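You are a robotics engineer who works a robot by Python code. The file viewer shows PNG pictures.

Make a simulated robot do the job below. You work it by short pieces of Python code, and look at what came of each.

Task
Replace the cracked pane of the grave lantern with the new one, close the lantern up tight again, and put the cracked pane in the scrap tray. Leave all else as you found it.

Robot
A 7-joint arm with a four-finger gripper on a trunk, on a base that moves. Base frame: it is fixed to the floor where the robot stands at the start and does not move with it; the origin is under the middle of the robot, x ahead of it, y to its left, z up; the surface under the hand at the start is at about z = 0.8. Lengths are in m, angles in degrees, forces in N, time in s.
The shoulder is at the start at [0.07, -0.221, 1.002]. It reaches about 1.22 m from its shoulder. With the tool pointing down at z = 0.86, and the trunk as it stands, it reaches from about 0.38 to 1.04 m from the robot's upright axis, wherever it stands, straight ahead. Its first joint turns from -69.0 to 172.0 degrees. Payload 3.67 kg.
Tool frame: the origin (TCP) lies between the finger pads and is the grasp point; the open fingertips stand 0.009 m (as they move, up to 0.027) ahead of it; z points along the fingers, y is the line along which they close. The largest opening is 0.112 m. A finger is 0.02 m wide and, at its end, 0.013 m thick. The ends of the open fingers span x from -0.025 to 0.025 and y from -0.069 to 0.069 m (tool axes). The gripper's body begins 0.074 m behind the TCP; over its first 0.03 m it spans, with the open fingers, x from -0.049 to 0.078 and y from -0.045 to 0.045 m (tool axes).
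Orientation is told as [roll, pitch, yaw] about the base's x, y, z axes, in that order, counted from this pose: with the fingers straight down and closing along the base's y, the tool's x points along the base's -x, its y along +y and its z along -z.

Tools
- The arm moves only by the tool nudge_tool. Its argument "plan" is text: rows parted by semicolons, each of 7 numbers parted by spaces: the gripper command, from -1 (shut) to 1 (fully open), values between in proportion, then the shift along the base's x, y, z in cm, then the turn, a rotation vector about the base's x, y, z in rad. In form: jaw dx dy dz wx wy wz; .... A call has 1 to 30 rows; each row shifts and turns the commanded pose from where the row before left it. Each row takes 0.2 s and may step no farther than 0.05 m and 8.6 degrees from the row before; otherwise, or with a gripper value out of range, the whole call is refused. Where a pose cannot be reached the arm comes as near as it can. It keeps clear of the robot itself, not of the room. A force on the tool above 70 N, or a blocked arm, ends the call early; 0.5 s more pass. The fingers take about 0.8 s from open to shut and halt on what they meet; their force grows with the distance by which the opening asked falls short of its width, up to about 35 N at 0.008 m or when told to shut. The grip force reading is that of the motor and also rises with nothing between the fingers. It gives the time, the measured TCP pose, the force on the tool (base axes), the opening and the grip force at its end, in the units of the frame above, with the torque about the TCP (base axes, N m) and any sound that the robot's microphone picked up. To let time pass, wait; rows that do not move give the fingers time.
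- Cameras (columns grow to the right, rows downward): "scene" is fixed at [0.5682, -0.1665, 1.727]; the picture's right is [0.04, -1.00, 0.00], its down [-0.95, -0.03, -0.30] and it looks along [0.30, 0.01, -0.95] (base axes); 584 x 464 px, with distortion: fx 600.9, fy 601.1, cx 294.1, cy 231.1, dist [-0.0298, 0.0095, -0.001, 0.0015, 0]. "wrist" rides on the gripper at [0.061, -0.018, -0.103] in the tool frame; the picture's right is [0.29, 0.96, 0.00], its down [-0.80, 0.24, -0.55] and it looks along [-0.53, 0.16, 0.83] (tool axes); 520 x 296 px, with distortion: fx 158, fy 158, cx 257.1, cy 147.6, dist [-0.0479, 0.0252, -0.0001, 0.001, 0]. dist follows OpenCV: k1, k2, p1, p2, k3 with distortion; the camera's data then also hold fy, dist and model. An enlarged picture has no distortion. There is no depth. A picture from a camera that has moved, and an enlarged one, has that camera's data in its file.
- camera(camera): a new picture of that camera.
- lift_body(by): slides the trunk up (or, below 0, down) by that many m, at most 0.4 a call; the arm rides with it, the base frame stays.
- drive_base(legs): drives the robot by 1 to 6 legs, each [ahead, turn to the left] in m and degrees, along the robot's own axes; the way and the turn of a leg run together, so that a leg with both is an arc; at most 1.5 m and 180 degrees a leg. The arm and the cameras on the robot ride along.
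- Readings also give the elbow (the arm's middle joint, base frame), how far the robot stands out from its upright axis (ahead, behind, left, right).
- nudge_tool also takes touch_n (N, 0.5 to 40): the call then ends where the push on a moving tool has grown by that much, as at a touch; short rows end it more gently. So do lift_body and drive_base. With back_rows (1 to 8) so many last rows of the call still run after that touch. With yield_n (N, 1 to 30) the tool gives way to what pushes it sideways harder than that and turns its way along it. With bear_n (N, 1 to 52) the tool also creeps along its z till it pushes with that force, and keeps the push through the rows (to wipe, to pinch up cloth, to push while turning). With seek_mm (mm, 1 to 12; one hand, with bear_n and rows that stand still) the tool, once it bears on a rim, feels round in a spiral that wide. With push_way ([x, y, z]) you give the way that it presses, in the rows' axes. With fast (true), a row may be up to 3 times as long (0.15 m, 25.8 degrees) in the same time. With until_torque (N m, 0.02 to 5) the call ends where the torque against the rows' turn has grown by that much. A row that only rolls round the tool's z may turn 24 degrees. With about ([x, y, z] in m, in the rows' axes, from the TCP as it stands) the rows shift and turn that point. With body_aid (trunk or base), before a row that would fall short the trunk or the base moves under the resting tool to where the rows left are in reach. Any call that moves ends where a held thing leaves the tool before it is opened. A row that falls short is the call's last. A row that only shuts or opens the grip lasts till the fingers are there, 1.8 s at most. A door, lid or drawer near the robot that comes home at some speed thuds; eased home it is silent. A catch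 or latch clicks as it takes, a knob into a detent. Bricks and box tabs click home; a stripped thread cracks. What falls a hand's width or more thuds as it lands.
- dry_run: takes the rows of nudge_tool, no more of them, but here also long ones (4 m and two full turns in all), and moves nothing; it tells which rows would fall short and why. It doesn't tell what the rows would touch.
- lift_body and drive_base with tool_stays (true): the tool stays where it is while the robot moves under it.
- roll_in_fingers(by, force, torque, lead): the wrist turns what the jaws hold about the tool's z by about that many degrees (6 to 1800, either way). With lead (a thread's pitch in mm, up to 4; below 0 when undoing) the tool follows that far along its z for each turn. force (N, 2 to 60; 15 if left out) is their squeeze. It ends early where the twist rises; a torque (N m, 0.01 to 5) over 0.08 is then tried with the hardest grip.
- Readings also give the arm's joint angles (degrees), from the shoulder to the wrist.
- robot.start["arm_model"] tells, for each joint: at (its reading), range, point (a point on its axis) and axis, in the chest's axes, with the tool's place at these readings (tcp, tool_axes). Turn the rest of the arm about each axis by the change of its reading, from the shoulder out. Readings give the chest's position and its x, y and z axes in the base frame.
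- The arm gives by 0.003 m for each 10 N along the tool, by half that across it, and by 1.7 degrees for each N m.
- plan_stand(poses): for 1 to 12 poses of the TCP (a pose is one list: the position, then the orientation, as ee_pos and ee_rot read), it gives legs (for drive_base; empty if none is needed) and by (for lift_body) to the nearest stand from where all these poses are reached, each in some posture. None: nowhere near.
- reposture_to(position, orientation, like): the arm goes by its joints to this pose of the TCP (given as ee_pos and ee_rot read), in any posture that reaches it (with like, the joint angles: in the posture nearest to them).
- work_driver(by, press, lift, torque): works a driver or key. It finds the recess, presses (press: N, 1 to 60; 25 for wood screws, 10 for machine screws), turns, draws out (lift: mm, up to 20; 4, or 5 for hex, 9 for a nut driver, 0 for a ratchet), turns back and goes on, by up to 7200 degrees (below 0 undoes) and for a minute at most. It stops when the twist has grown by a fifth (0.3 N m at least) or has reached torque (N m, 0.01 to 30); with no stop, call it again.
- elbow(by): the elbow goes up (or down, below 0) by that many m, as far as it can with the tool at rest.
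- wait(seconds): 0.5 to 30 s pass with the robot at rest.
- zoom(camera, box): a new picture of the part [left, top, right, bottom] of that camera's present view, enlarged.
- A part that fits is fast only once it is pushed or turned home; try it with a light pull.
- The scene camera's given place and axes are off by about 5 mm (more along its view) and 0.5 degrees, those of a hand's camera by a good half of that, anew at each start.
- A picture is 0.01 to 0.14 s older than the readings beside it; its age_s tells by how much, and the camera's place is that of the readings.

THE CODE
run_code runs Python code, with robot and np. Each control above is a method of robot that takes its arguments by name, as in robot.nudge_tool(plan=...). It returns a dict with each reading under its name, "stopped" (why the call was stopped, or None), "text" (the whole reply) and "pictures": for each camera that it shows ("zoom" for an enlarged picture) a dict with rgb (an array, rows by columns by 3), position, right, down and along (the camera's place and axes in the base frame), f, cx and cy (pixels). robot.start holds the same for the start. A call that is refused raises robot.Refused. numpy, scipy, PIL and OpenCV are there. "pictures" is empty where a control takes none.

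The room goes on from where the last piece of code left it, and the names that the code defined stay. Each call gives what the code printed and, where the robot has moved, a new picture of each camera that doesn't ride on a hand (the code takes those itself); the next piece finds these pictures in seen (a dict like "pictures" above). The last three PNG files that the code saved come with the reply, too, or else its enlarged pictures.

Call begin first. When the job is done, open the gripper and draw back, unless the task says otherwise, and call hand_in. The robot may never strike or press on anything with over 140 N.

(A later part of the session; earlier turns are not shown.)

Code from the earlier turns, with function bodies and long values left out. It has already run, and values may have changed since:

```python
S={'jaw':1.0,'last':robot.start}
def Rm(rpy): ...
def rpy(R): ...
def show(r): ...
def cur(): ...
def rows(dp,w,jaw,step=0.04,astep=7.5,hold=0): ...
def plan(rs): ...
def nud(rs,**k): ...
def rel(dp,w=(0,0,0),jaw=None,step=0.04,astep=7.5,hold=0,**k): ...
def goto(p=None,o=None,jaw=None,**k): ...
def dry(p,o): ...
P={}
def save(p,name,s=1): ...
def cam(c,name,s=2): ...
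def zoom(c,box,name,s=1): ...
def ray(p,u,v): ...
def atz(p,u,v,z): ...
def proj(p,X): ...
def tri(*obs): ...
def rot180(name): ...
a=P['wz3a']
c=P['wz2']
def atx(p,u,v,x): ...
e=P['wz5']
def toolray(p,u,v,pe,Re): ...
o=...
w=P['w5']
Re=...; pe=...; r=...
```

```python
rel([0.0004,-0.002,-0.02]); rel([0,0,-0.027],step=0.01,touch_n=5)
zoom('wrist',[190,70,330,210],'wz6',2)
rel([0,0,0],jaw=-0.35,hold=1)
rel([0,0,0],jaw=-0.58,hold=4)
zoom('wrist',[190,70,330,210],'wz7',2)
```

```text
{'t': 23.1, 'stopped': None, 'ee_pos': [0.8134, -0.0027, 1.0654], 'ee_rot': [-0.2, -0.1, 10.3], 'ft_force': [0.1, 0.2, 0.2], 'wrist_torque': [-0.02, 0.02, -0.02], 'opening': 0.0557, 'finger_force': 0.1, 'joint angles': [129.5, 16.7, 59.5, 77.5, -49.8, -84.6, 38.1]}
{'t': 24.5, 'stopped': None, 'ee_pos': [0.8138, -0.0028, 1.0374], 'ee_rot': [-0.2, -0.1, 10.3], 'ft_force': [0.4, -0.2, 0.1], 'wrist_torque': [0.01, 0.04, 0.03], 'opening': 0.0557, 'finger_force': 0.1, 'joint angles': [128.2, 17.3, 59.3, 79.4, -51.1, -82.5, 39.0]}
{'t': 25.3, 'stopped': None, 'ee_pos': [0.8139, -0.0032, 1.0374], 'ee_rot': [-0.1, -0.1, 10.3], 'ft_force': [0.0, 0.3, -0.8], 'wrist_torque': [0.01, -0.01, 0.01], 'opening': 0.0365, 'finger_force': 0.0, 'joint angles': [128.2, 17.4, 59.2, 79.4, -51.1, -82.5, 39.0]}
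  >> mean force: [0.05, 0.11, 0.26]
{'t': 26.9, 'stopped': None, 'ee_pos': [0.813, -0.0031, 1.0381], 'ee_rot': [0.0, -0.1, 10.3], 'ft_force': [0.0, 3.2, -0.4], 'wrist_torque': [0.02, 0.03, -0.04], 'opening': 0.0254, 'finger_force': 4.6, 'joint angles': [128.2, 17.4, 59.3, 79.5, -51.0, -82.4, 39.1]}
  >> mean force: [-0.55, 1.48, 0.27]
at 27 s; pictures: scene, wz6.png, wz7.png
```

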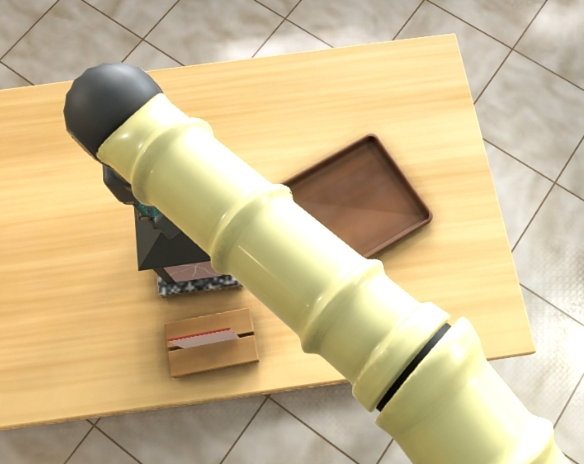

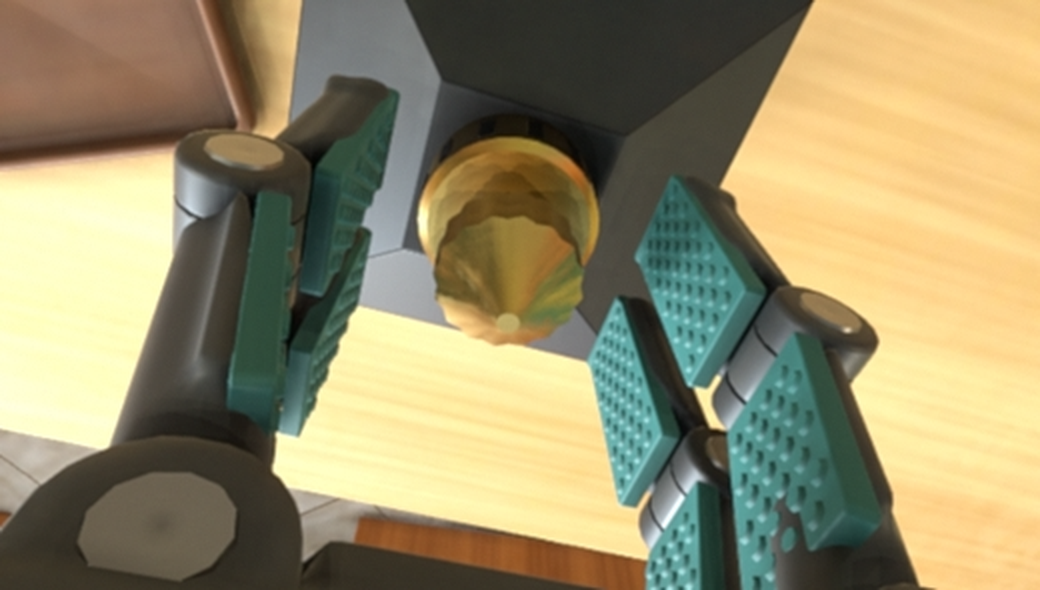

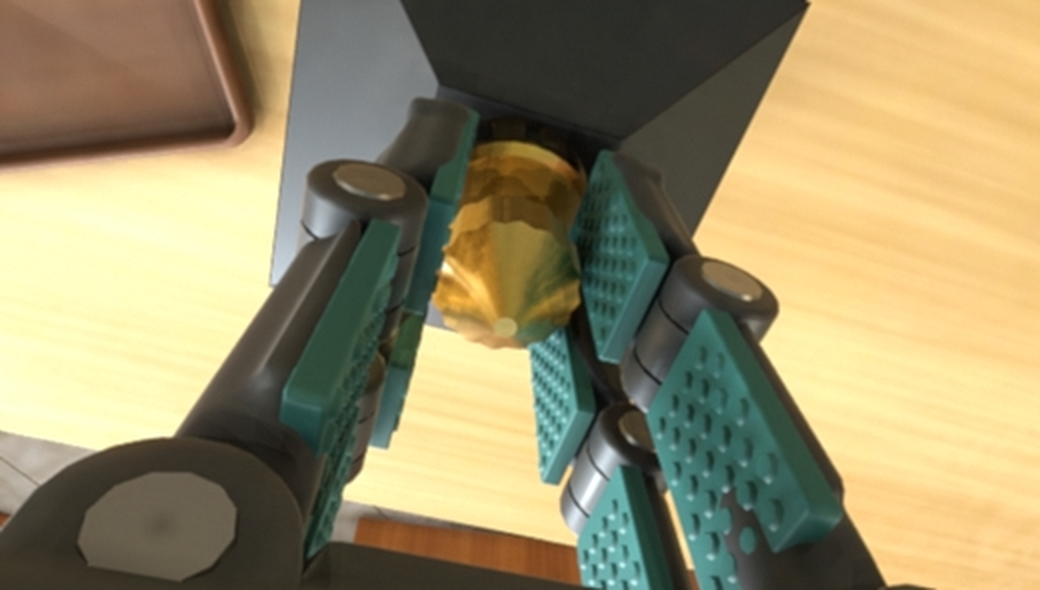

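```python
rel([0,0.0003,0],jaw=-0.66,hold=3)
for i in range(4):
    r=rel([0,0,0.001],hold=2)
    if r['mean force'][2]<-7: break
zoom('wrist',[190,70,330,210],'wz8',2)
```

```text
{'t': 28.1, 'stopped': None, 'ee_pos': [0.8131, -0.0031, 1.0381], 'ee_rot': [0.0, -0.1, 10.3], 'ft_force': [-0.8, 2.1, 1.2], 'wrist_torque': [0.02, -0.04, 0.01], 'opening': 0.0254, 'finger_force': 21.8, 'joint angles': [128.2, 17.4, 59.3, 79.5, -51.0, -82.4, 39.1]}
  >> mean force: [-0.96, 1.64, 0.48]
{'t': 28.8, 'stopped': None, 'ee_pos': [0.8131, -0.0031, 1.0381], 'ee_rot': [0.0, -0.1, 10.3], 'ft_force': [-1.9, 0.9, -0.2], 'wrist_torque': [-0.02, 0.01, -0.01], 'opening': 0.0254, 'finger_force': 22.5, 'joint angles': [128.2, 17.4, 59.3, 79.5, -51.0, -82.4, 39.1]}
  >> mean force: [-0.88, 1.27, 0.1]
{'t': 29.5, 'stopped': None, 'ee_pos': [0.8131, -0.0031, 1.0381], 'ee_rot': [0.0, -0.1, 10.3], 'ft_force': [-2.3, 1.2, -3.2], 'wrist_torque': [-0.01, 0.01, 0.01], 'opening': 0.0254, 'finger_force': 22.3, 'joint angles': [128.3, 17.4, 59.2, 79.5, -51.0, -82.4, 39.1]}
  >> mean force: [-2.24, 1.13, -2.42]
{'t': 30.2, 'stopped': None, 'ee_pos': [0.8131, -0.0031, 1.0381], 'ee_rot': [0.0, 0.0, 10.3], 'ft_force': [-3.5, 1.2, -7.1], 'wrist_torque': [0.04, -0.01, 0.02], 'opening': 0.0254, 'finger_force': 22.4, 'joint angles': [128.3, 17.4, 59.2, 79.5, -50.9, -82.4, 39.1]}
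  >> mean force: [-3.12, 1.07, -6.88]
{'t': 30.9, 'stopped': None, 'ee_pos': [0.8132, -0.0031, 1.0381], 'ee_rot': [0.0, 0.0, 10.3], 'ft_force': [-2.7, 1.1, -9.3], 'wrist_torque': [0.04, -0.01, -0.03], 'opening': 0.0254, 'finger_force': 22.1, 'joint angles': [128.3, 17.4, 59.2, 79.5, -50.9, -82.5, 39.1]}
  >> mean force: [-3.36, 1.03, -8.91]
at 31 s; pictures: scene, wz8.png
```

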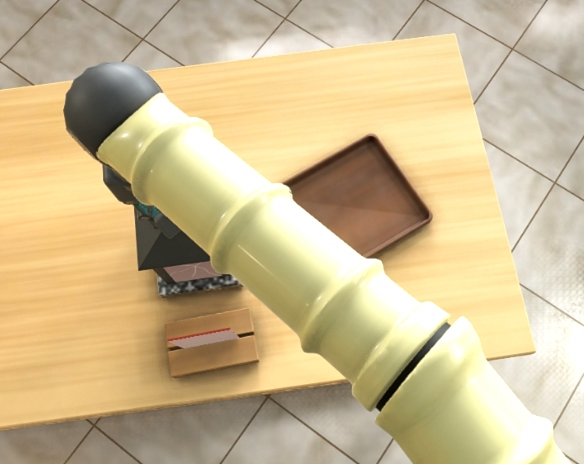

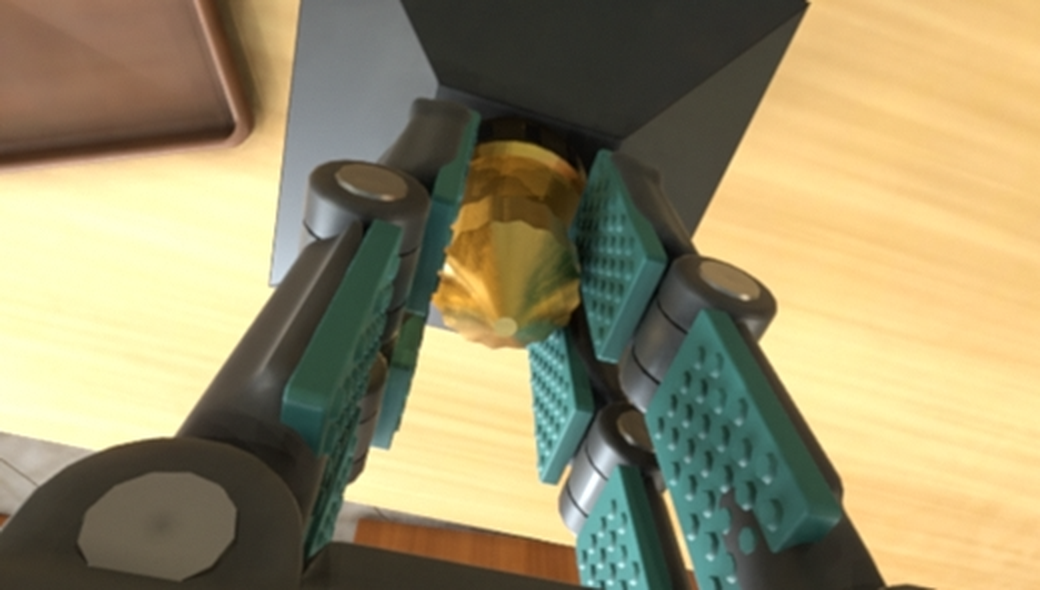

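```python
rel([-0.0002,0,-0.0035],hold=2)
for i in range(4):
    r=rel([0,0,0],[0,0,np.radians(4)],hold=2)
    if abs(r['wrist_torque'][2])>0.6: break
zoom('wrist',[190,70,330,210],'wz9',2)
```

```text
{'t': 31.6, 'stopped': None, 'ee_pos': [0.8131, -0.0031, 1.0381], 'ee_rot': [0.0, 0.0, 10.3], 'ft_force': [-1.9, 1.4, -2.7], 'wrist_torque': [-0.06, -0.03, 0.03], 'opening': 0.0254, 'finger_force': 22.4, 'joint angles': [128.3, 17.4, 59.1, 79.5, -50.9, -82.4, 39.1]}
  >> mean force: [-2.07, 0.76, -2.82]
{'t': 32.3, 'stopped': None, 'ee_pos': [0.8131, -0.003, 1.0381], 'ee_rot': [0.0, 0.1, 14.0], 'ft_force': [-2.7, 1.8, -0.7], 'wrist_torque': [-0.02, -0.01, -0.1], 'opening': 0.0254, 'finger_force': 22.5, 'joint angles': [128.1, 17.5, 59.5, 79.5, -51.2, -82.6, 35.5]}
  >> mean force: [-2.11, 1.3, -0.54]
{'t': 33.0, 'stopped': None, 'ee_pos': [0.8131, -0.003, 1.0381], 'ee_rot': [0.0, 0.0, 18.2], 'ft_force': [-1.7, 2.6, -0.5], 'wrist_torque': [0.03, 0.0, -0.06], 'opening': 0.0254, 'finger_force': 22.7, 'joint angles': [127.8, 17.7, 60.0, 79.5, -51.6, -82.9, 31.5]}
  >> mean force: [-1.64, 1.87, 0.15]
{'t': 33.7, 'stopped': None, 'ee_pos': [0.8131, -0.003, 1.0381], 'ee_rot': [-0.1, 0.0, 21.9], 'ft_force': [-1.3, 2.9, -0.1], 'wrist_torque': [-0.05, 0.03, -0.07], 'opening': 0.0254, 'finger_force': 22.6, 'joint angles': [127.1, 18.0, 61.3, 79.4, -52.6, -83.6, 28.2]}
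  >> mean force: [-2.48, 1.95, -0.12]
{'t': 34.4, 'stopped': None, 'ee_pos': [0.8131, -0.0029, 1.0381], 'ee_rot': [0.1, 0.0, 26.2], 'ft_force': [1.3, 1.9, -0.4], 'wrist_torque': [-0.01, 0.01, -0.04], 'opening': 0.0254, 'finger_force': 22.6, 'joint angles': [126.9, 18.2, 61.7, 79.5, -53.0, -83.8, 24.2]}
  >> mean force: [1.25, 1.84, -0.01]
at 34 s; pictures: scene, wz9.png
```

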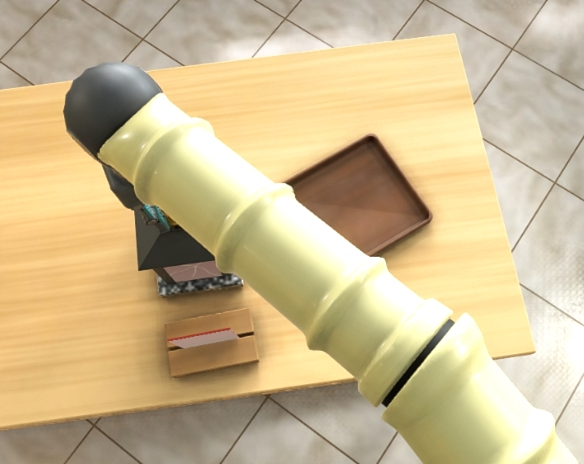

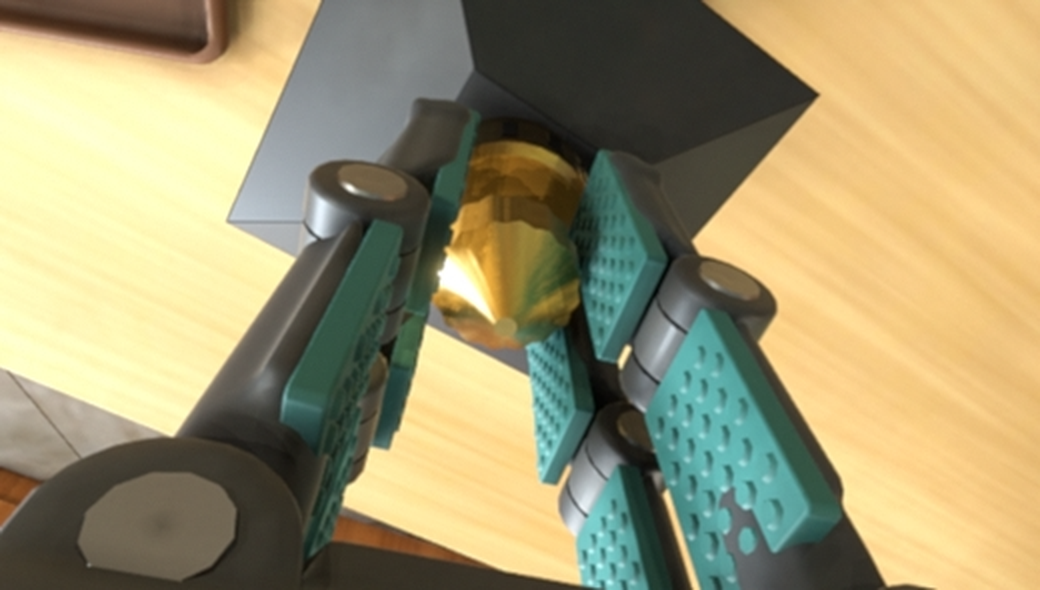

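```python
r=robot.roll_in_fingers(by=-360,force=15,lead=-1.5); print(r['text']); S['last']=r
zoom('wrist',[190,70,330,210],'wz10',2)
```

```text
t: 55.9
ee_pos: [0.8126, -0.0039, 1.0398]
ee_rot: [0.1, 0.0, -153.6]
ft_force: [0.3, 0.1, 0.1]
mean force: [-0.23, 0.29, 0.27]
wrist_torque: [-0.01, 0.01, -0.01]
opening: 0.038
finger_force: 0.1
joint angles: [123.4, 19.7, 67.4, 79.4, -57.5, -87.1, -153.9]
elbow: [0.4954, -0.3663, 1.2655]
trunk travel left (down, up): [-0.449, 0.391]
robot x, y, heading: [0.0017, -0.0017, 0.1]
stands out: [0.883, 0.28, 0.3, 0.46]
chest position: [-0.0, 0.0006, 1.0007]
chest axes: [[1.0, 0.0, -0.0002], [0.0, 1.0, 0.0003], [0.0002, -0.0003, 1.0]]
fingers rolled: -360.0
strokes: 3
at 56 s; pictures: scene, wz10.png
```

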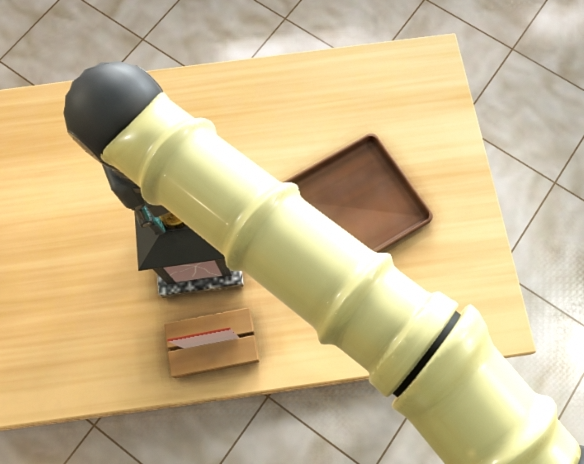

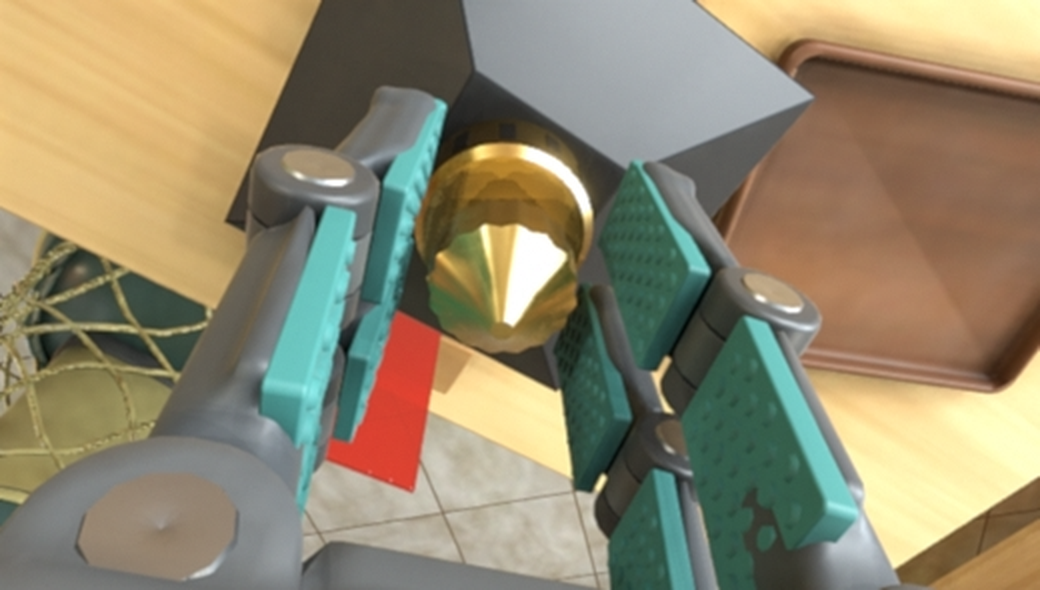

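```python
r=robot.roll_in_fingers(by=-720,force=15,lead=-2.0); print(r['text']); S['last']=r
zoom('wrist',[190,70,330,210],'wz11',2)
```

```text
t: 109.1
ee_pos: [0.812, -0.0038, 1.0412]
ee_rot: [0.3, 0.7, -152.5]
ft_force: [-0.2, -0.1, 0.5]
mean force: [-0.11, -0.13, -0.07]
wrist_torque: [-0.03, 0.05, -0.01]
opening: 0.038
finger_force: 0.1
joint angles: [132.5, 15.0, 52.5, 79.8, -45.3, -78.5, -161.2]
elbow: [0.4604, -0.3251, 1.3281]
trunk travel left (down, up): [-0.449, 0.391]
robot x, y, heading: [0.0017, -0.0017, 0.1]
stands out: [0.88, 0.28, 0.3, 0.425]
chest position: [-0.0, 0.0006, 1.0007]
chest axes: [[1.0, 0.0, -0.0002], [0.0, 1.0, 0.0003], [0.0002, -0.0003, 1.0]]
fingers rolled: -720.0
strokes: 5
at 109 s; pictures: scene, wz11.png
```

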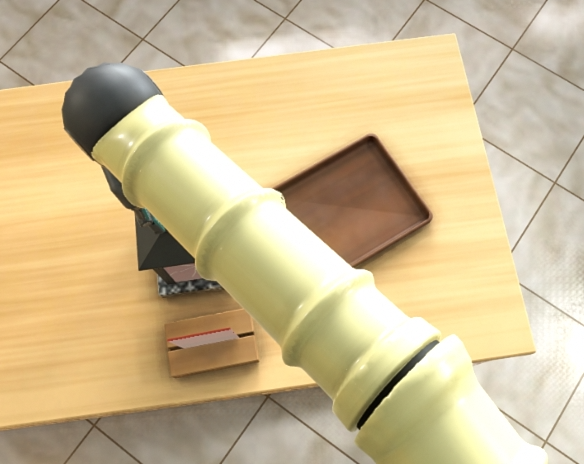

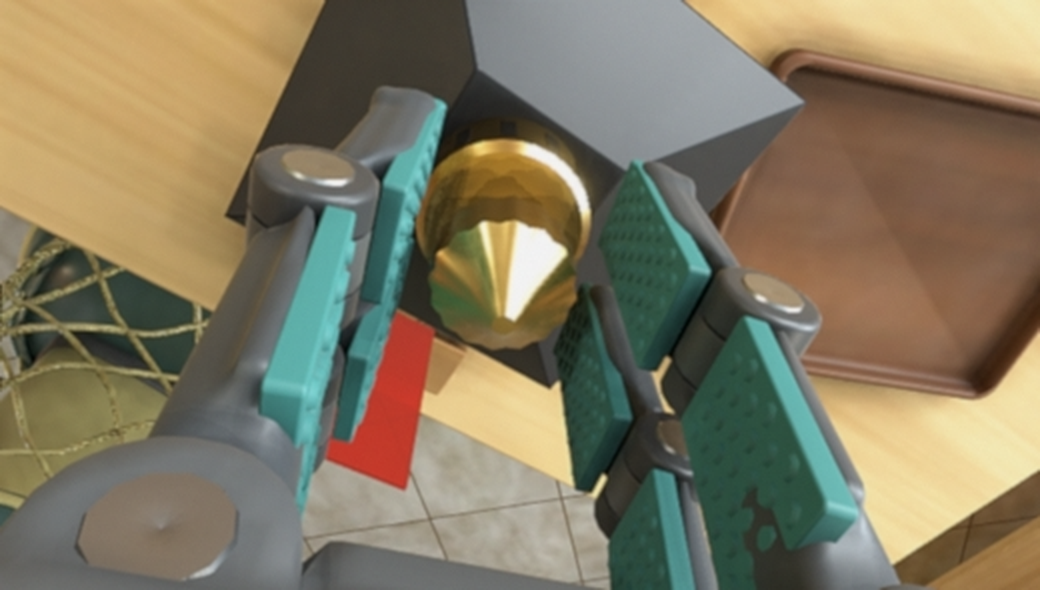

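```python
rel([0,0,0.07],jaw=0.0)
rel([0,0,0],[0,0,np.radians(-207.5+0)*0+np.radians(-100)])
goto([0.76,-0.01,1.12],[0,0,0])
goto([0.72,-0.015,1.10],[0,-45,0],jaw=1)
goto([0.722,-0.0172,1.0396],[-0.4,-45,0.3],hold=2)
zoom('wrist',[200,110,300,190],'wz12',2)
zoom('wrist',[190,30,320,130],'wz12b',2)
zoom('scene',[135,170,235,280],'z3',2)
```

```text
{'t': 110.0, 'stopped': None, 'ee_pos': [0.8111, -0.0006, 1.1136], 'ee_rot': [0.4, 0.8, -152.5], 'ft_force': [0.0, -0.2, -0.8], 'wrist_torque': [0.01, 0.01, 0.02], 'opening': 0.0559, 'finger_force': 0.0, 'joint angles': [135.2, 13.9, 53.9, 74.7, -42.7, -84.4, -163.4]}
{'t': 113.2, 'stopped': None, 'ee_pos': [0.8109, -0.0025, 1.1138], 'ee_rot': [0.2, 0.5, 107.6], 'ft_force': [0.6, -0.1, 0.5], 'wrist_torque': [0.02, 0.02, 0.0], 'opening': 0.0559, 'finger_force': 0.0, 'joint angles': [144.2, 4.0, 33.6, 73.9, -22.7, -78.1, -76.0]}
{'t': 116.6, 'stopped': None, 'ee_pos': [0.7618, -0.01, 1.1197], 'ee_rot': [0.3, 0.1, 0.1], 'ft_force': [0.5, -1.2, -0.1], 'wrist_torque': [-0.01, -0.01, -0.02], 'opening': 0.0559, 'finger_force': 0.0, 'joint angles': [156.6, -11.3, 10.3, 82.7, 6.8, -72.3, 11.9]}
{'t': 118.6, 'stopped': None, 'ee_pos': [0.7185, -0.0147, 1.0989], 'ee_rot': [0.4, -44.7, -0.2], 'ft_force': [-0.6, -0.2, -0.2], 'wrist_torque': [-0.02, 0.0, 0.0], 'opening': 0.1114, 'finger_force': 0.0, 'joint angles': [169.7, -0.5, 24.9, 116.1, -61.4, -22.8, 74.9]}
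{'t': 119.7, 'stopped': None, 'ee_pos': [0.7227, -0.0167, 1.0405], 'ee_rot': [-0.6, -45.2, 0.4], 'ft_force': [-0.3, 0.4, 0.2], 'wrist_torque': [-0.02, 0.0, 0.0], 'opening': 0.1114, 'finger_force': 0.0, 'joint angles': [168.9, -9.7, 19.1, 119.3, -67.4, -11.8, 85.3]}
  >> mean force: [0.48, 0.16, -0.02]
at 120 s; pictures: scene, wz12.png, wz12b.png, z3.png
```

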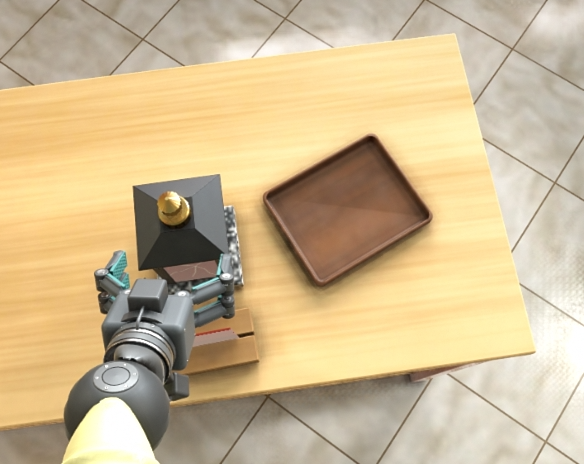

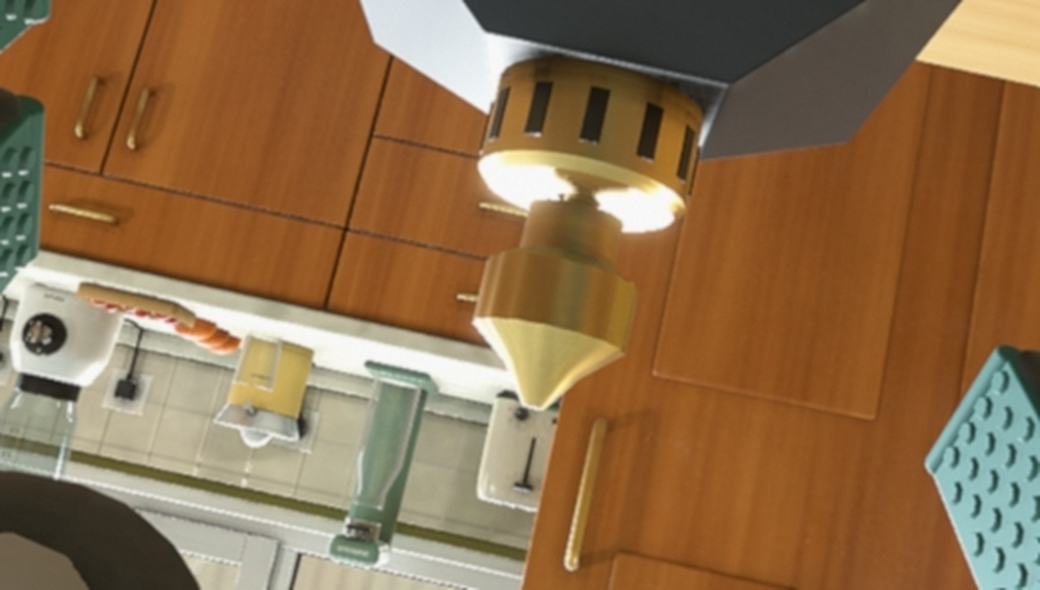

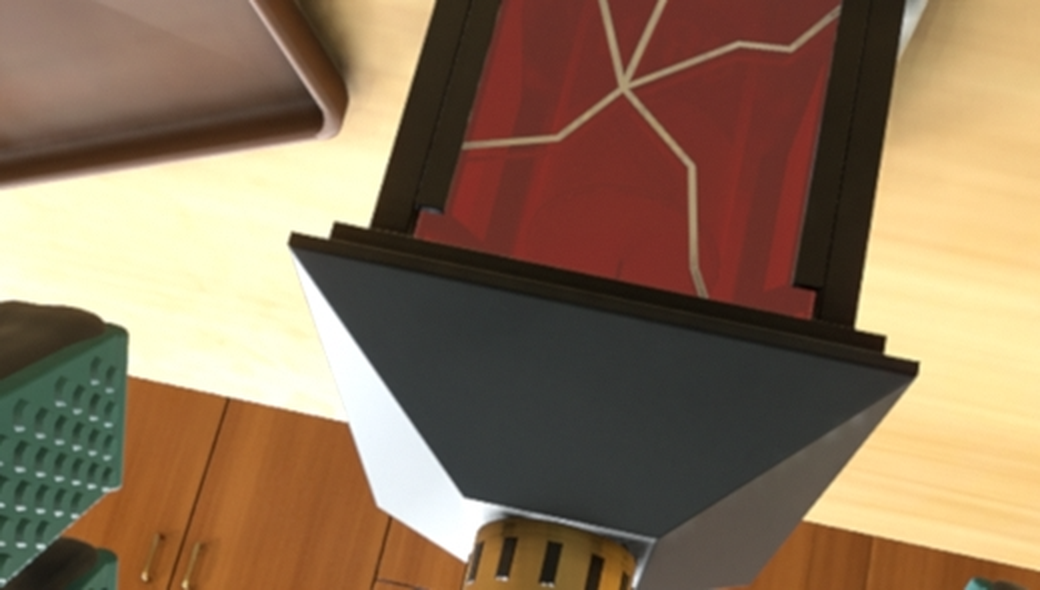

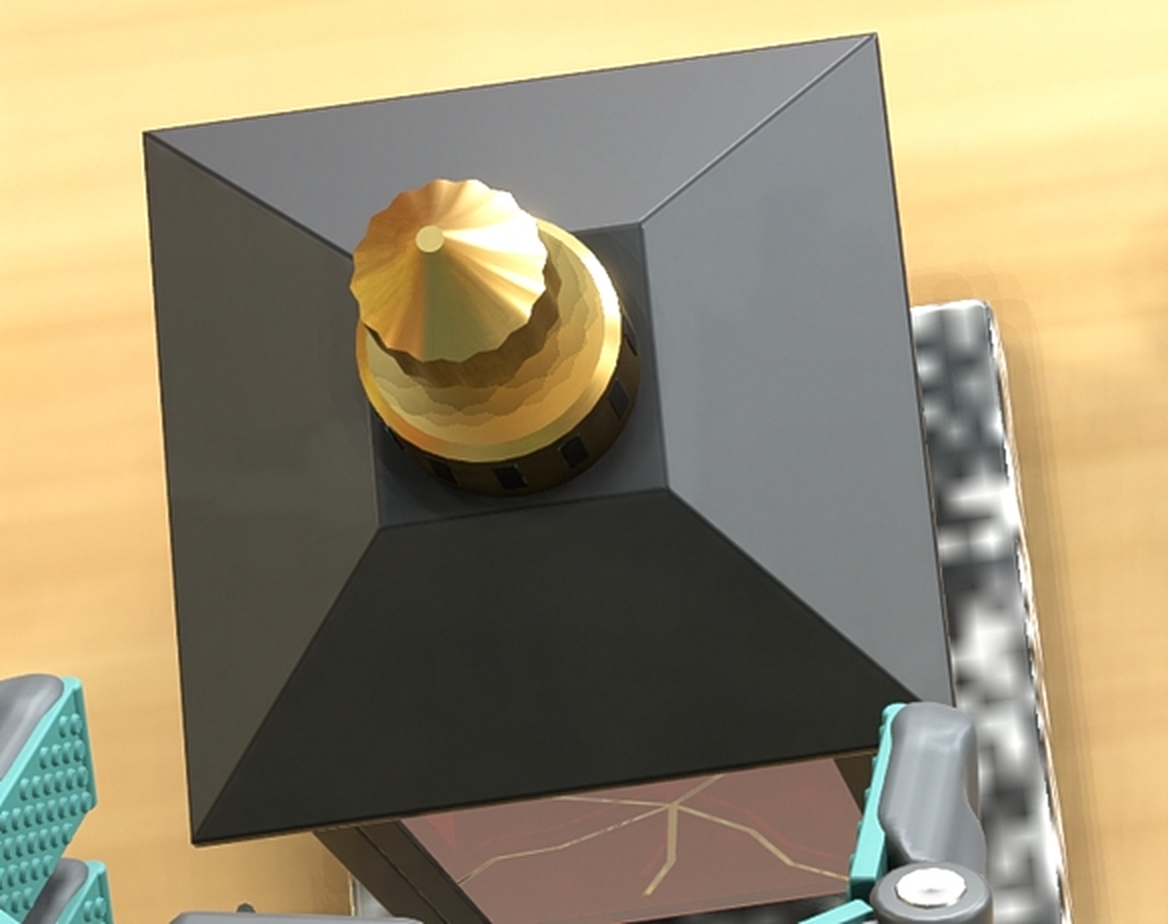

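```python
goto([0.72,-0.015,1.10],[0,-45,0])
goto([0.80,-0.003,1.11],[0,0,10.4],jaw=0)
goto([0.8128,-0.0028,1.085],[0,0,10.4],hold=2)
def settle(n=3):
    # average a few pose readings
    ps=[]
    for i in range(n):
        r=robot.nudge_tool(plan='%f 0 0 0.3 0 0 0; %f 0 0 -0.3 0 0 0;%f 0 0 0 0 0 0'%((S['jaw'],)*3)); ps.append(r['ee_pos'])
    m=np.mean(ps,0); r=dict(r); r['ee_pos']=list(m); S['last']=r; print('avg',m,r['ee_rot']); return m
settle()
goto([0.8128,-0.0028,1.0415],[0,0,10.4],step=0.015,touch_n=5)
rel([0,0,0],jaw=-0.35,hold=1)
rel([0,0,0],jaw=-0.62,hold=4)
```

```text
{'t': 120.6, 'stopped': None, 'ee_pos': [0.7183, -0.0172, 1.0999], 'ee_rot': [0.0, -44.6, -0.1], 'ft_force': [0.0, 0.2, -0.1], 'wrist_torque': [0.02, 0.01, 0.04], 'opening': 0.1114, 'finger_force': 0.1, 'joint angles': [169.6, 0.1, 25.2, 116.1, -61.9, -23.6, 74.9]}
{'t': 122.6, 'stopped': None, 'ee_pos': [0.8014, -0.0015, 1.1089], 'ee_rot': [-0.1, -0.4, 10.4], 'ft_force': [-0.1, 0.6, 0.5], 'wrist_torque': [0.02, 0.02, 0.01], 'opening': 0.0562, 'finger_force': 0.1, 'joint angles': [140.7, 10.2, 43.9, 76.6, -33.3, -79.6, 28.9]}
{'t': 123.7, 'stopped': None, 'ee_pos': [0.8144, -0.0025, 1.0856], 'ee_rot': [0.1, 0.1, 10.4], 'ft_force': [-0.4, -0.2, 0.4], 'wrist_torque': [0.0, 0.0, -0.03], 'opening': 0.0562, 'finger_force': 0.1, 'joint angles': [138.5, 10.0, 43.8, 75.8, -34.2, -78.8, 28.7]}
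  >> mean force: [0.3, 0.25, -0.65]
avg [ 0.8137 -0.0019  1.0847] [0.1, 0.1, 10.4]
{'t': 128.2, 'stopped': None, 'ee_pos': [0.8128, -0.0046, 1.0428], 'ee_rot': [0.1, 0.1, 10.4], 'ft_force': [0.0, -0.2, -0.5], 'wrist_torque': [0.01, -0.01, -0.01], 'opening': 0.0562, 'finger_force': 0.0, 'joint angles': [137.4, 10.3, 42.6, 79.1, -35.1, -74.7, 29.6]}
{'t': 129.1, 'stopped': None, 'ee_pos': [0.8133, -0.0026, 1.0427], 'ee_rot': [-0.3, 0.2, 10.4], 'ft_force': [0.1, 0.4, 0.7], 'wrist_torque': [0.02, 0.01, -0.03], 'opening': 0.0361, 'finger_force': 0.0, 'joint angles': [137.4, 10.0, 42.5, 79.0, -35.2, -74.9, 29.7]}
  >> mean force: [-0.1, -0.07, -0.02]
{'t': 130.4, 'stopped': None, 'ee_pos': [0.8134, -0.0025, 1.0427], 'ee_rot': [-0.2, 0.2, 10.4], 'ft_force': [-0.7, 1.5, 0.6], 'wrist_torque': [0.0, 0.01, 0.05], 'opening': 0.0257, 'finger_force': 13.2, 'joint angles': [137.4, 10.0, 42.5, 79.0, -35.1, -74.9, 29.7]}
  >> mean force: [-0.3, 0.87, 0.18]
at 130 s; pictures: scene
```

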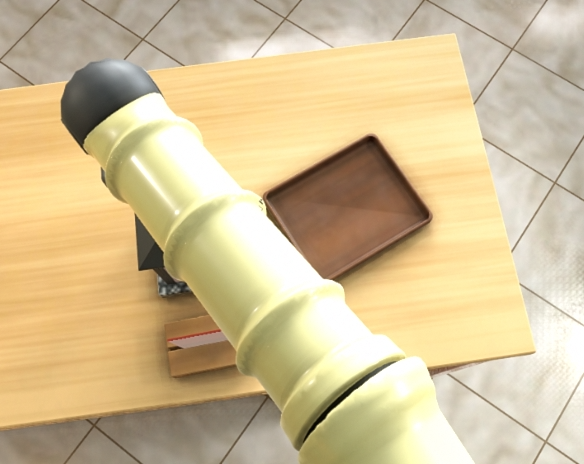

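```python
r=robot.roll_in_fingers(by=-1440,force=15,lead=-1.0); print(r['text']); S['last']=r
zoom('wrist',[190,70,330,210],'wz13',2)
```

```text
t: 181.8
ee_pos: [0.8119, -0.0033, 1.0455]
ee_rot: [-0.1, 0.2, 91.2]
ft_force: [0.9, -0.4, 0.4]
mean force: [0.0, 0.02, 0.09]
wrist_torque: [-0.01, 0.0, -0.03]
opening: 0.0384
finger_force: 0.1
joint angles: [140.8, 6.3, 35.8, 79.1, -27.6, -72.1, -55.9]
elbow: [0.4231, -0.2551, 1.3852]
trunk travel left (down, up): [-0.449, 0.391]
robot x, y, heading: [0.0017, -0.0017, 0.1]
stands out: [0.875, 0.28, 0.3, 0.347]
chest position: [0.001, -0.0009, 1.0009]
chest axes: [[1.0, 0.0, -0.0002], [0.0, 1.0, 0.0003], [0.0002, -0.0003, 1.0]]
fingers rolled: -383.0
strokes: 7
stopped: it turns too hard, or the strokes slip, at about 0.54 N m
at 182 s; pictures: scene, wz13.png
```

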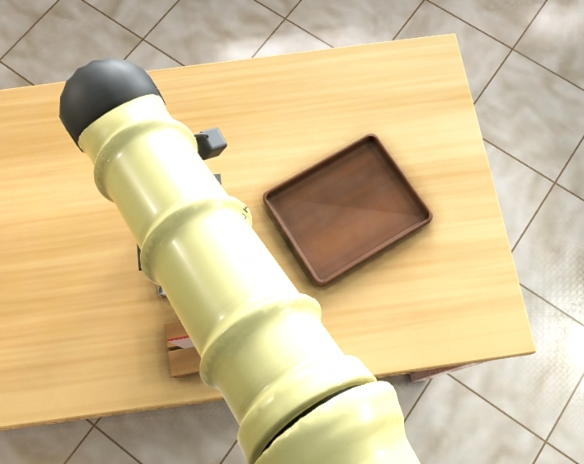

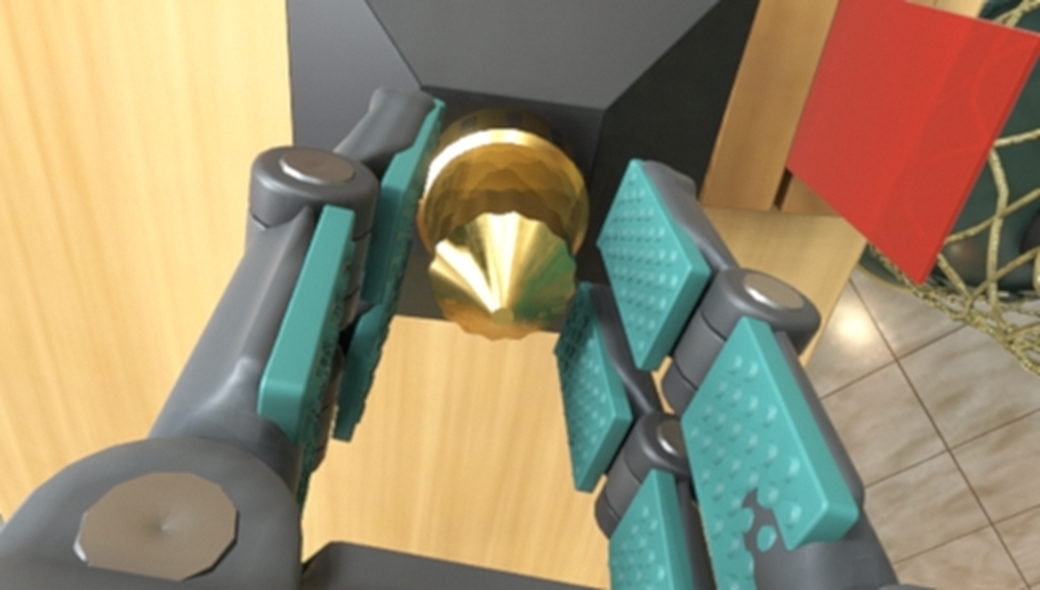

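```python
rel([0,0,0],[0,0,np.radians(10.4-91.2)],jaw=-0.1)
w=cam('wrist','w14')
zoom('scene',[135,170,255,300],'z4',1.5)
goto([0.8128,-0.003,1.0425],[0,0,10.4],hold=1)
rel([0,0,0],jaw=-0.35,hold=1)
rel([0,0,0],jaw=-0.68,hold=4)
for i in range(6):
    r=rel([0,0,0.001],hold=2)
    if r['mean force'][2]<-8: break
zoom('wrist',[190,70,330,210],'wz14',2)
```

```text
{'t': 184.5, 'stopped': None, 'ee_pos': [0.8119, -0.0031, 1.0453], 'ee_rot': [0.2, 0.5, 10.1], 'ft_force': [-0.3, 1.2, 0.3], 'wrist_torque': [-0.02, -0.02, 0.04], 'opening': 0.0506, 'finger_force': 0.1, 'joint angles': [146.7, -5.4, 18.4, 78.9, -5.7, -68.3, 10.4]}
{'t': 185.3, 'stopped': None, 'ee_pos': [0.8119, -0.0014, 1.0419], 'ee_rot': [-0.2, 0.0, 10.6], 'ft_force': [0.3, 0.0, -0.5], 'wrist_torque': [-0.01, -0.03, -0.03], 'opening': 0.0506, 'finger_force': 0.1, 'joint angles': [146.7, -5.7, 18.3, 79.2, -6.2, -67.6, 10.1]}
{'t': 186.1, 'stopped': None, 'ee_pos': [0.8122, -0.0016, 1.0415], 'ee_rot': [-0.2, 0.0, 10.6], 'ft_force': [0.5, -0.1, 0.3], 'wrist_torque': [0.0, 0.04, -0.01], 'opening': 0.0363, 'finger_force': 0.1, 'joint angles': [146.7, -5.7, 18.3, 79.1, -6.2, -67.6, 10.1]}
  >> mean force: [-0.04, 0.33, 0.17]
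{'t': 187.5, 'stopped': None, 'ee_pos': [0.813, -0.0028, 1.0425], 'ee_rot': [-0.2, 0.0, 10.6], 'ft_force': [-0.7, -3.2, 0.3], 'wrist_torque': [-0.01, -0.01, 0.01], 'opening': 0.026, 'finger_force': 26.8, 'joint angles': [146.6, -5.7, 18.3, 79.0, -6.2, -67.7, 10.1]}
  >> mean force: [-0.34, -2.81, 0.56]
{'t': 188.2, 'stopped': None, 'ee_pos': [0.813, -0.0028, 1.0425], 'ee_rot': [-0.2, 0.0, 10.6], 'ft_force': [-0.5, -2.7, -0.9], 'wrist_torque': [-0.05, -0.03, 0.0], 'opening': 0.026, 'finger_force': 27.4, 'joint angles': [146.6, -5.7, 18.3, 79.1, -6.2, -67.7, 10.1]}
  >> mean force: [-0.58, -3.08, -0.97]
{'t': 189.0, 'stopped': None, 'ee_pos': [0.8133, -0.0027, 1.0434], 'ee_rot': [-0.2, 0.0, 10.6], 'ft_force': [-0.5, 0.2, 0.1], 'wrist_torque': [0.01, -0.02, 0.03], 'opening': 0.026, 'finger_force': 27.8, 'joint angles': [146.7, -5.7, 18.3, 78.9, -6.2, -67.8, 10.1]}
  >> mean force: [-0.7, -0.32, -2.02]
{'t': 189.6, 'stopped': None, 'ee_pos': [0.8146, -0.0015, 1.045], 'ee_rot': [-0.2, 0.0, 10.6], 'ft_force': [0.8, 0.2, 0.3], 'wrist_torque': [0.02, 0.0, 0.01], 'opening': 0.026, 'finger_force': 27.5, 'joint angles': [146.8, -5.7, 18.3, 78.9, -6.1, -68.0, 10.1]}
  >> mean force: [-0.29, 0.13, -0.14]
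{'t': 190.3, 'stopped': None, 'ee_pos': [0.8128, -0.001, 1.0469], 'ee_rot': [-0.2, 0.0, 10.6], 'ft_force': [-0.9, 0.0, -0.7], 'wrist_torque': [-0.07, -0.01, -0.04], 'opening': 0.026, 'finger_force': 27.2, 'joint angles': [146.8, -5.7, 18.3, 78.9, -6.1, -68.0, 10.1]}
  >> mean force: [0.02, -0.29, -0.85]
{'t': 191.0, 'stopped': None, 'ee_pos': [0.8126, -0.0021, 1.0462], 'ee_rot': [-0.2, 0.0, 10.6], 'ft_force': [-0.4, 0.4, -0.6], 'wrist_torque': [0.03, 0.04, 0.0], 'opening': 0.026, 'finger_force': 27.7, 'joint angles': [146.9, -5.7, 18.3, 78.9, -6.1, -68.0, 10.1]}
  >> mean force: [-0.26, -0.17, -0.73]
{'t': 191.7, 'stopped': None, 'ee_pos': [0.8123, -0.0026, 1.0473], 'ee_rot': [-0.2, 0.0, 10.6], 'ft_force': [-0.1, -0.5, -0.7], 'wrist_torque': [0.0, -0.01, -0.05], 'opening': 0.026, 'finger_force': 27.2, 'joint angles': [146.9, -5.6, 18.3, 78.8, -6.1, -68.2, 10.1]}
  >> mean force: [-0.04, -0.35, -0.65]
at 192 s; pictures: scene, w14.png, z4.png, wz14.png
```

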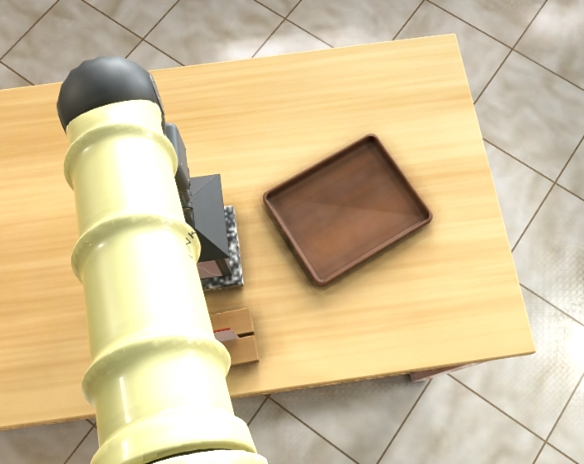

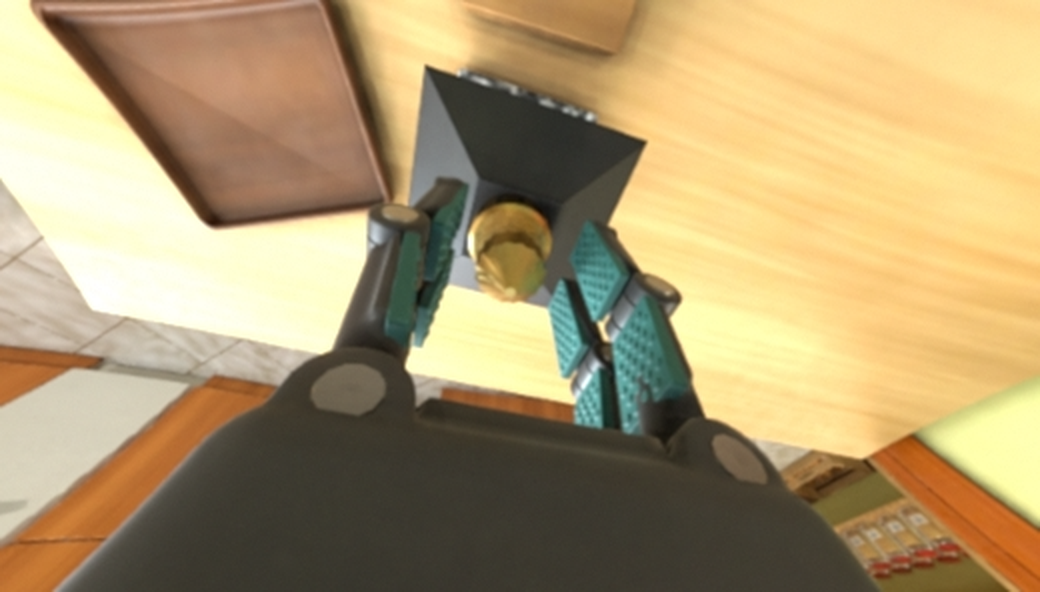

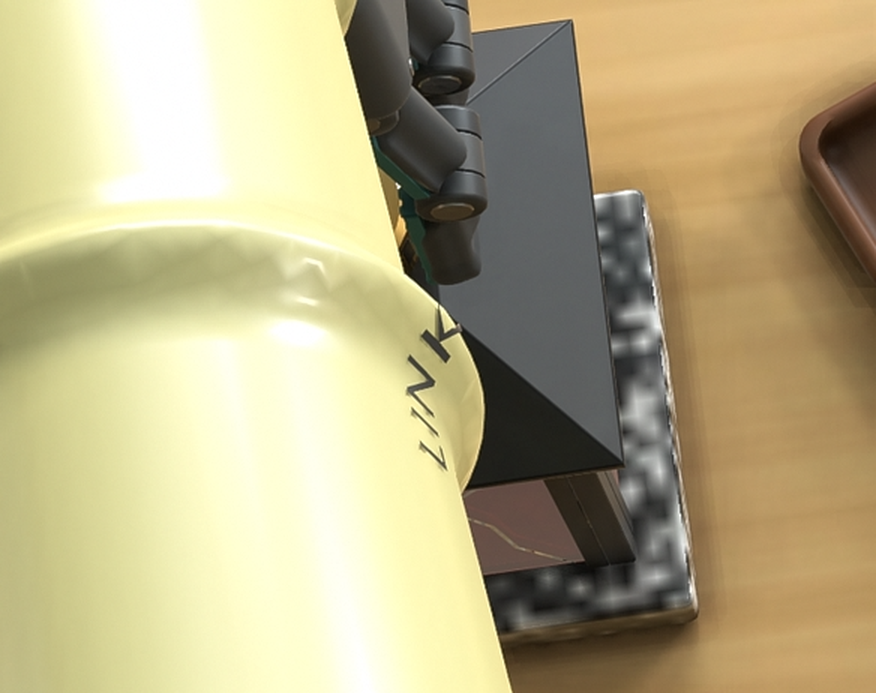

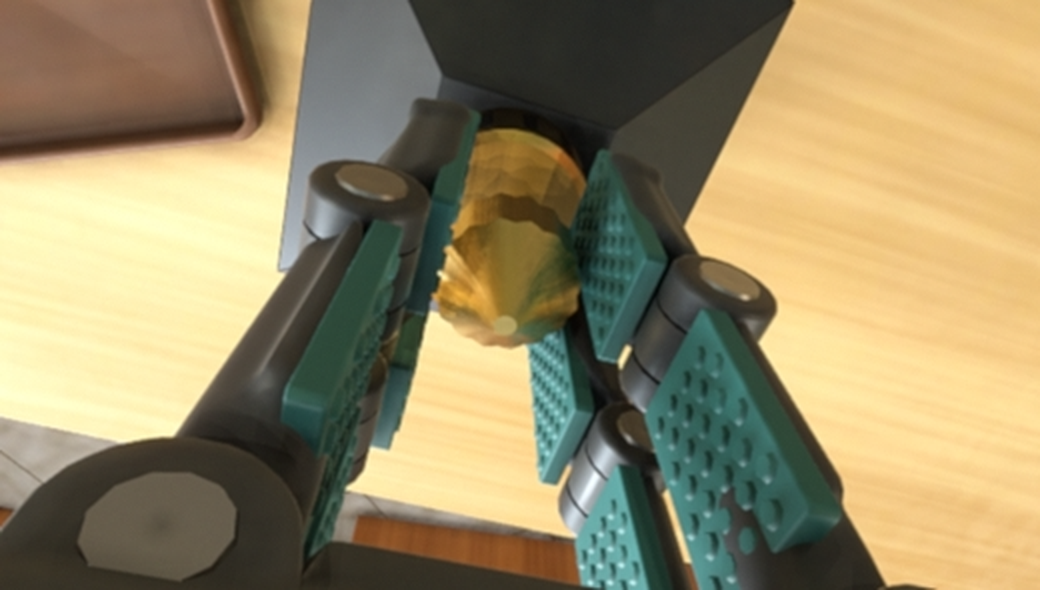

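```python
rel([0,0,0.015],step=0.005,touch_n=4,hold=0)
zoom('wrist',[190,70,330,210],'wz15',2)
rel([0,0,0.035],step=0.005,touch_n=4)
rel([0,0,0],hold=3)
zoom('wrist',[190,60,330,200],'wz16',2)
```

```text
{'t': 192.7, 'stopped': None, 'ee_pos': [0.8136, -0.0031, 1.0638], 'ee_rot': [-0.2, 0.0, 10.6], 'ft_force': [0.3, 0.1, 0.0], 'wrist_torque': [0.0, -0.03, -0.03], 'opening': 0.026, 'finger_force': 27.4, 'joint angles': [147.4, -5.6, 18.4, 77.6, -6.0, -69.8, 9.9]}
{'t': 194.4, 'stopped': None, 'ee_pos': [0.8134, -0.002, 1.099], 'ee_rot': [-0.2, 0.0, 10.6], 'ft_force': [0.1, -0.8, -0.3], 'wrist_torque': [0.03, 0.01, -0.01], 'opening': 0.026, 'finger_force': 27.5, 'joint angles': [148.3, -5.5, 18.6, 74.9, -5.7, -73.5, 9.7]}
{'t': 195.3, 'stopped': None, 'ee_pos': [0.8135, -0.0021, 1.0987], 'ee_rot': [-0.2, 0.0, 10.6], 'ft_force': [0.3, -0.3, -0.4], 'wrist_torque': [0.03, 0.0, 0.04], 'opening': 0.026, 'finger_force': 27.0, 'joint angles': [148.3, -5.5, 18.6, 74.9, -5.7, -73.5, 9.7]}
  >> mean force: [0.47, -0.07, -0.68]
at 195 s; pictures: scene, wz15.png, wz16.png
```

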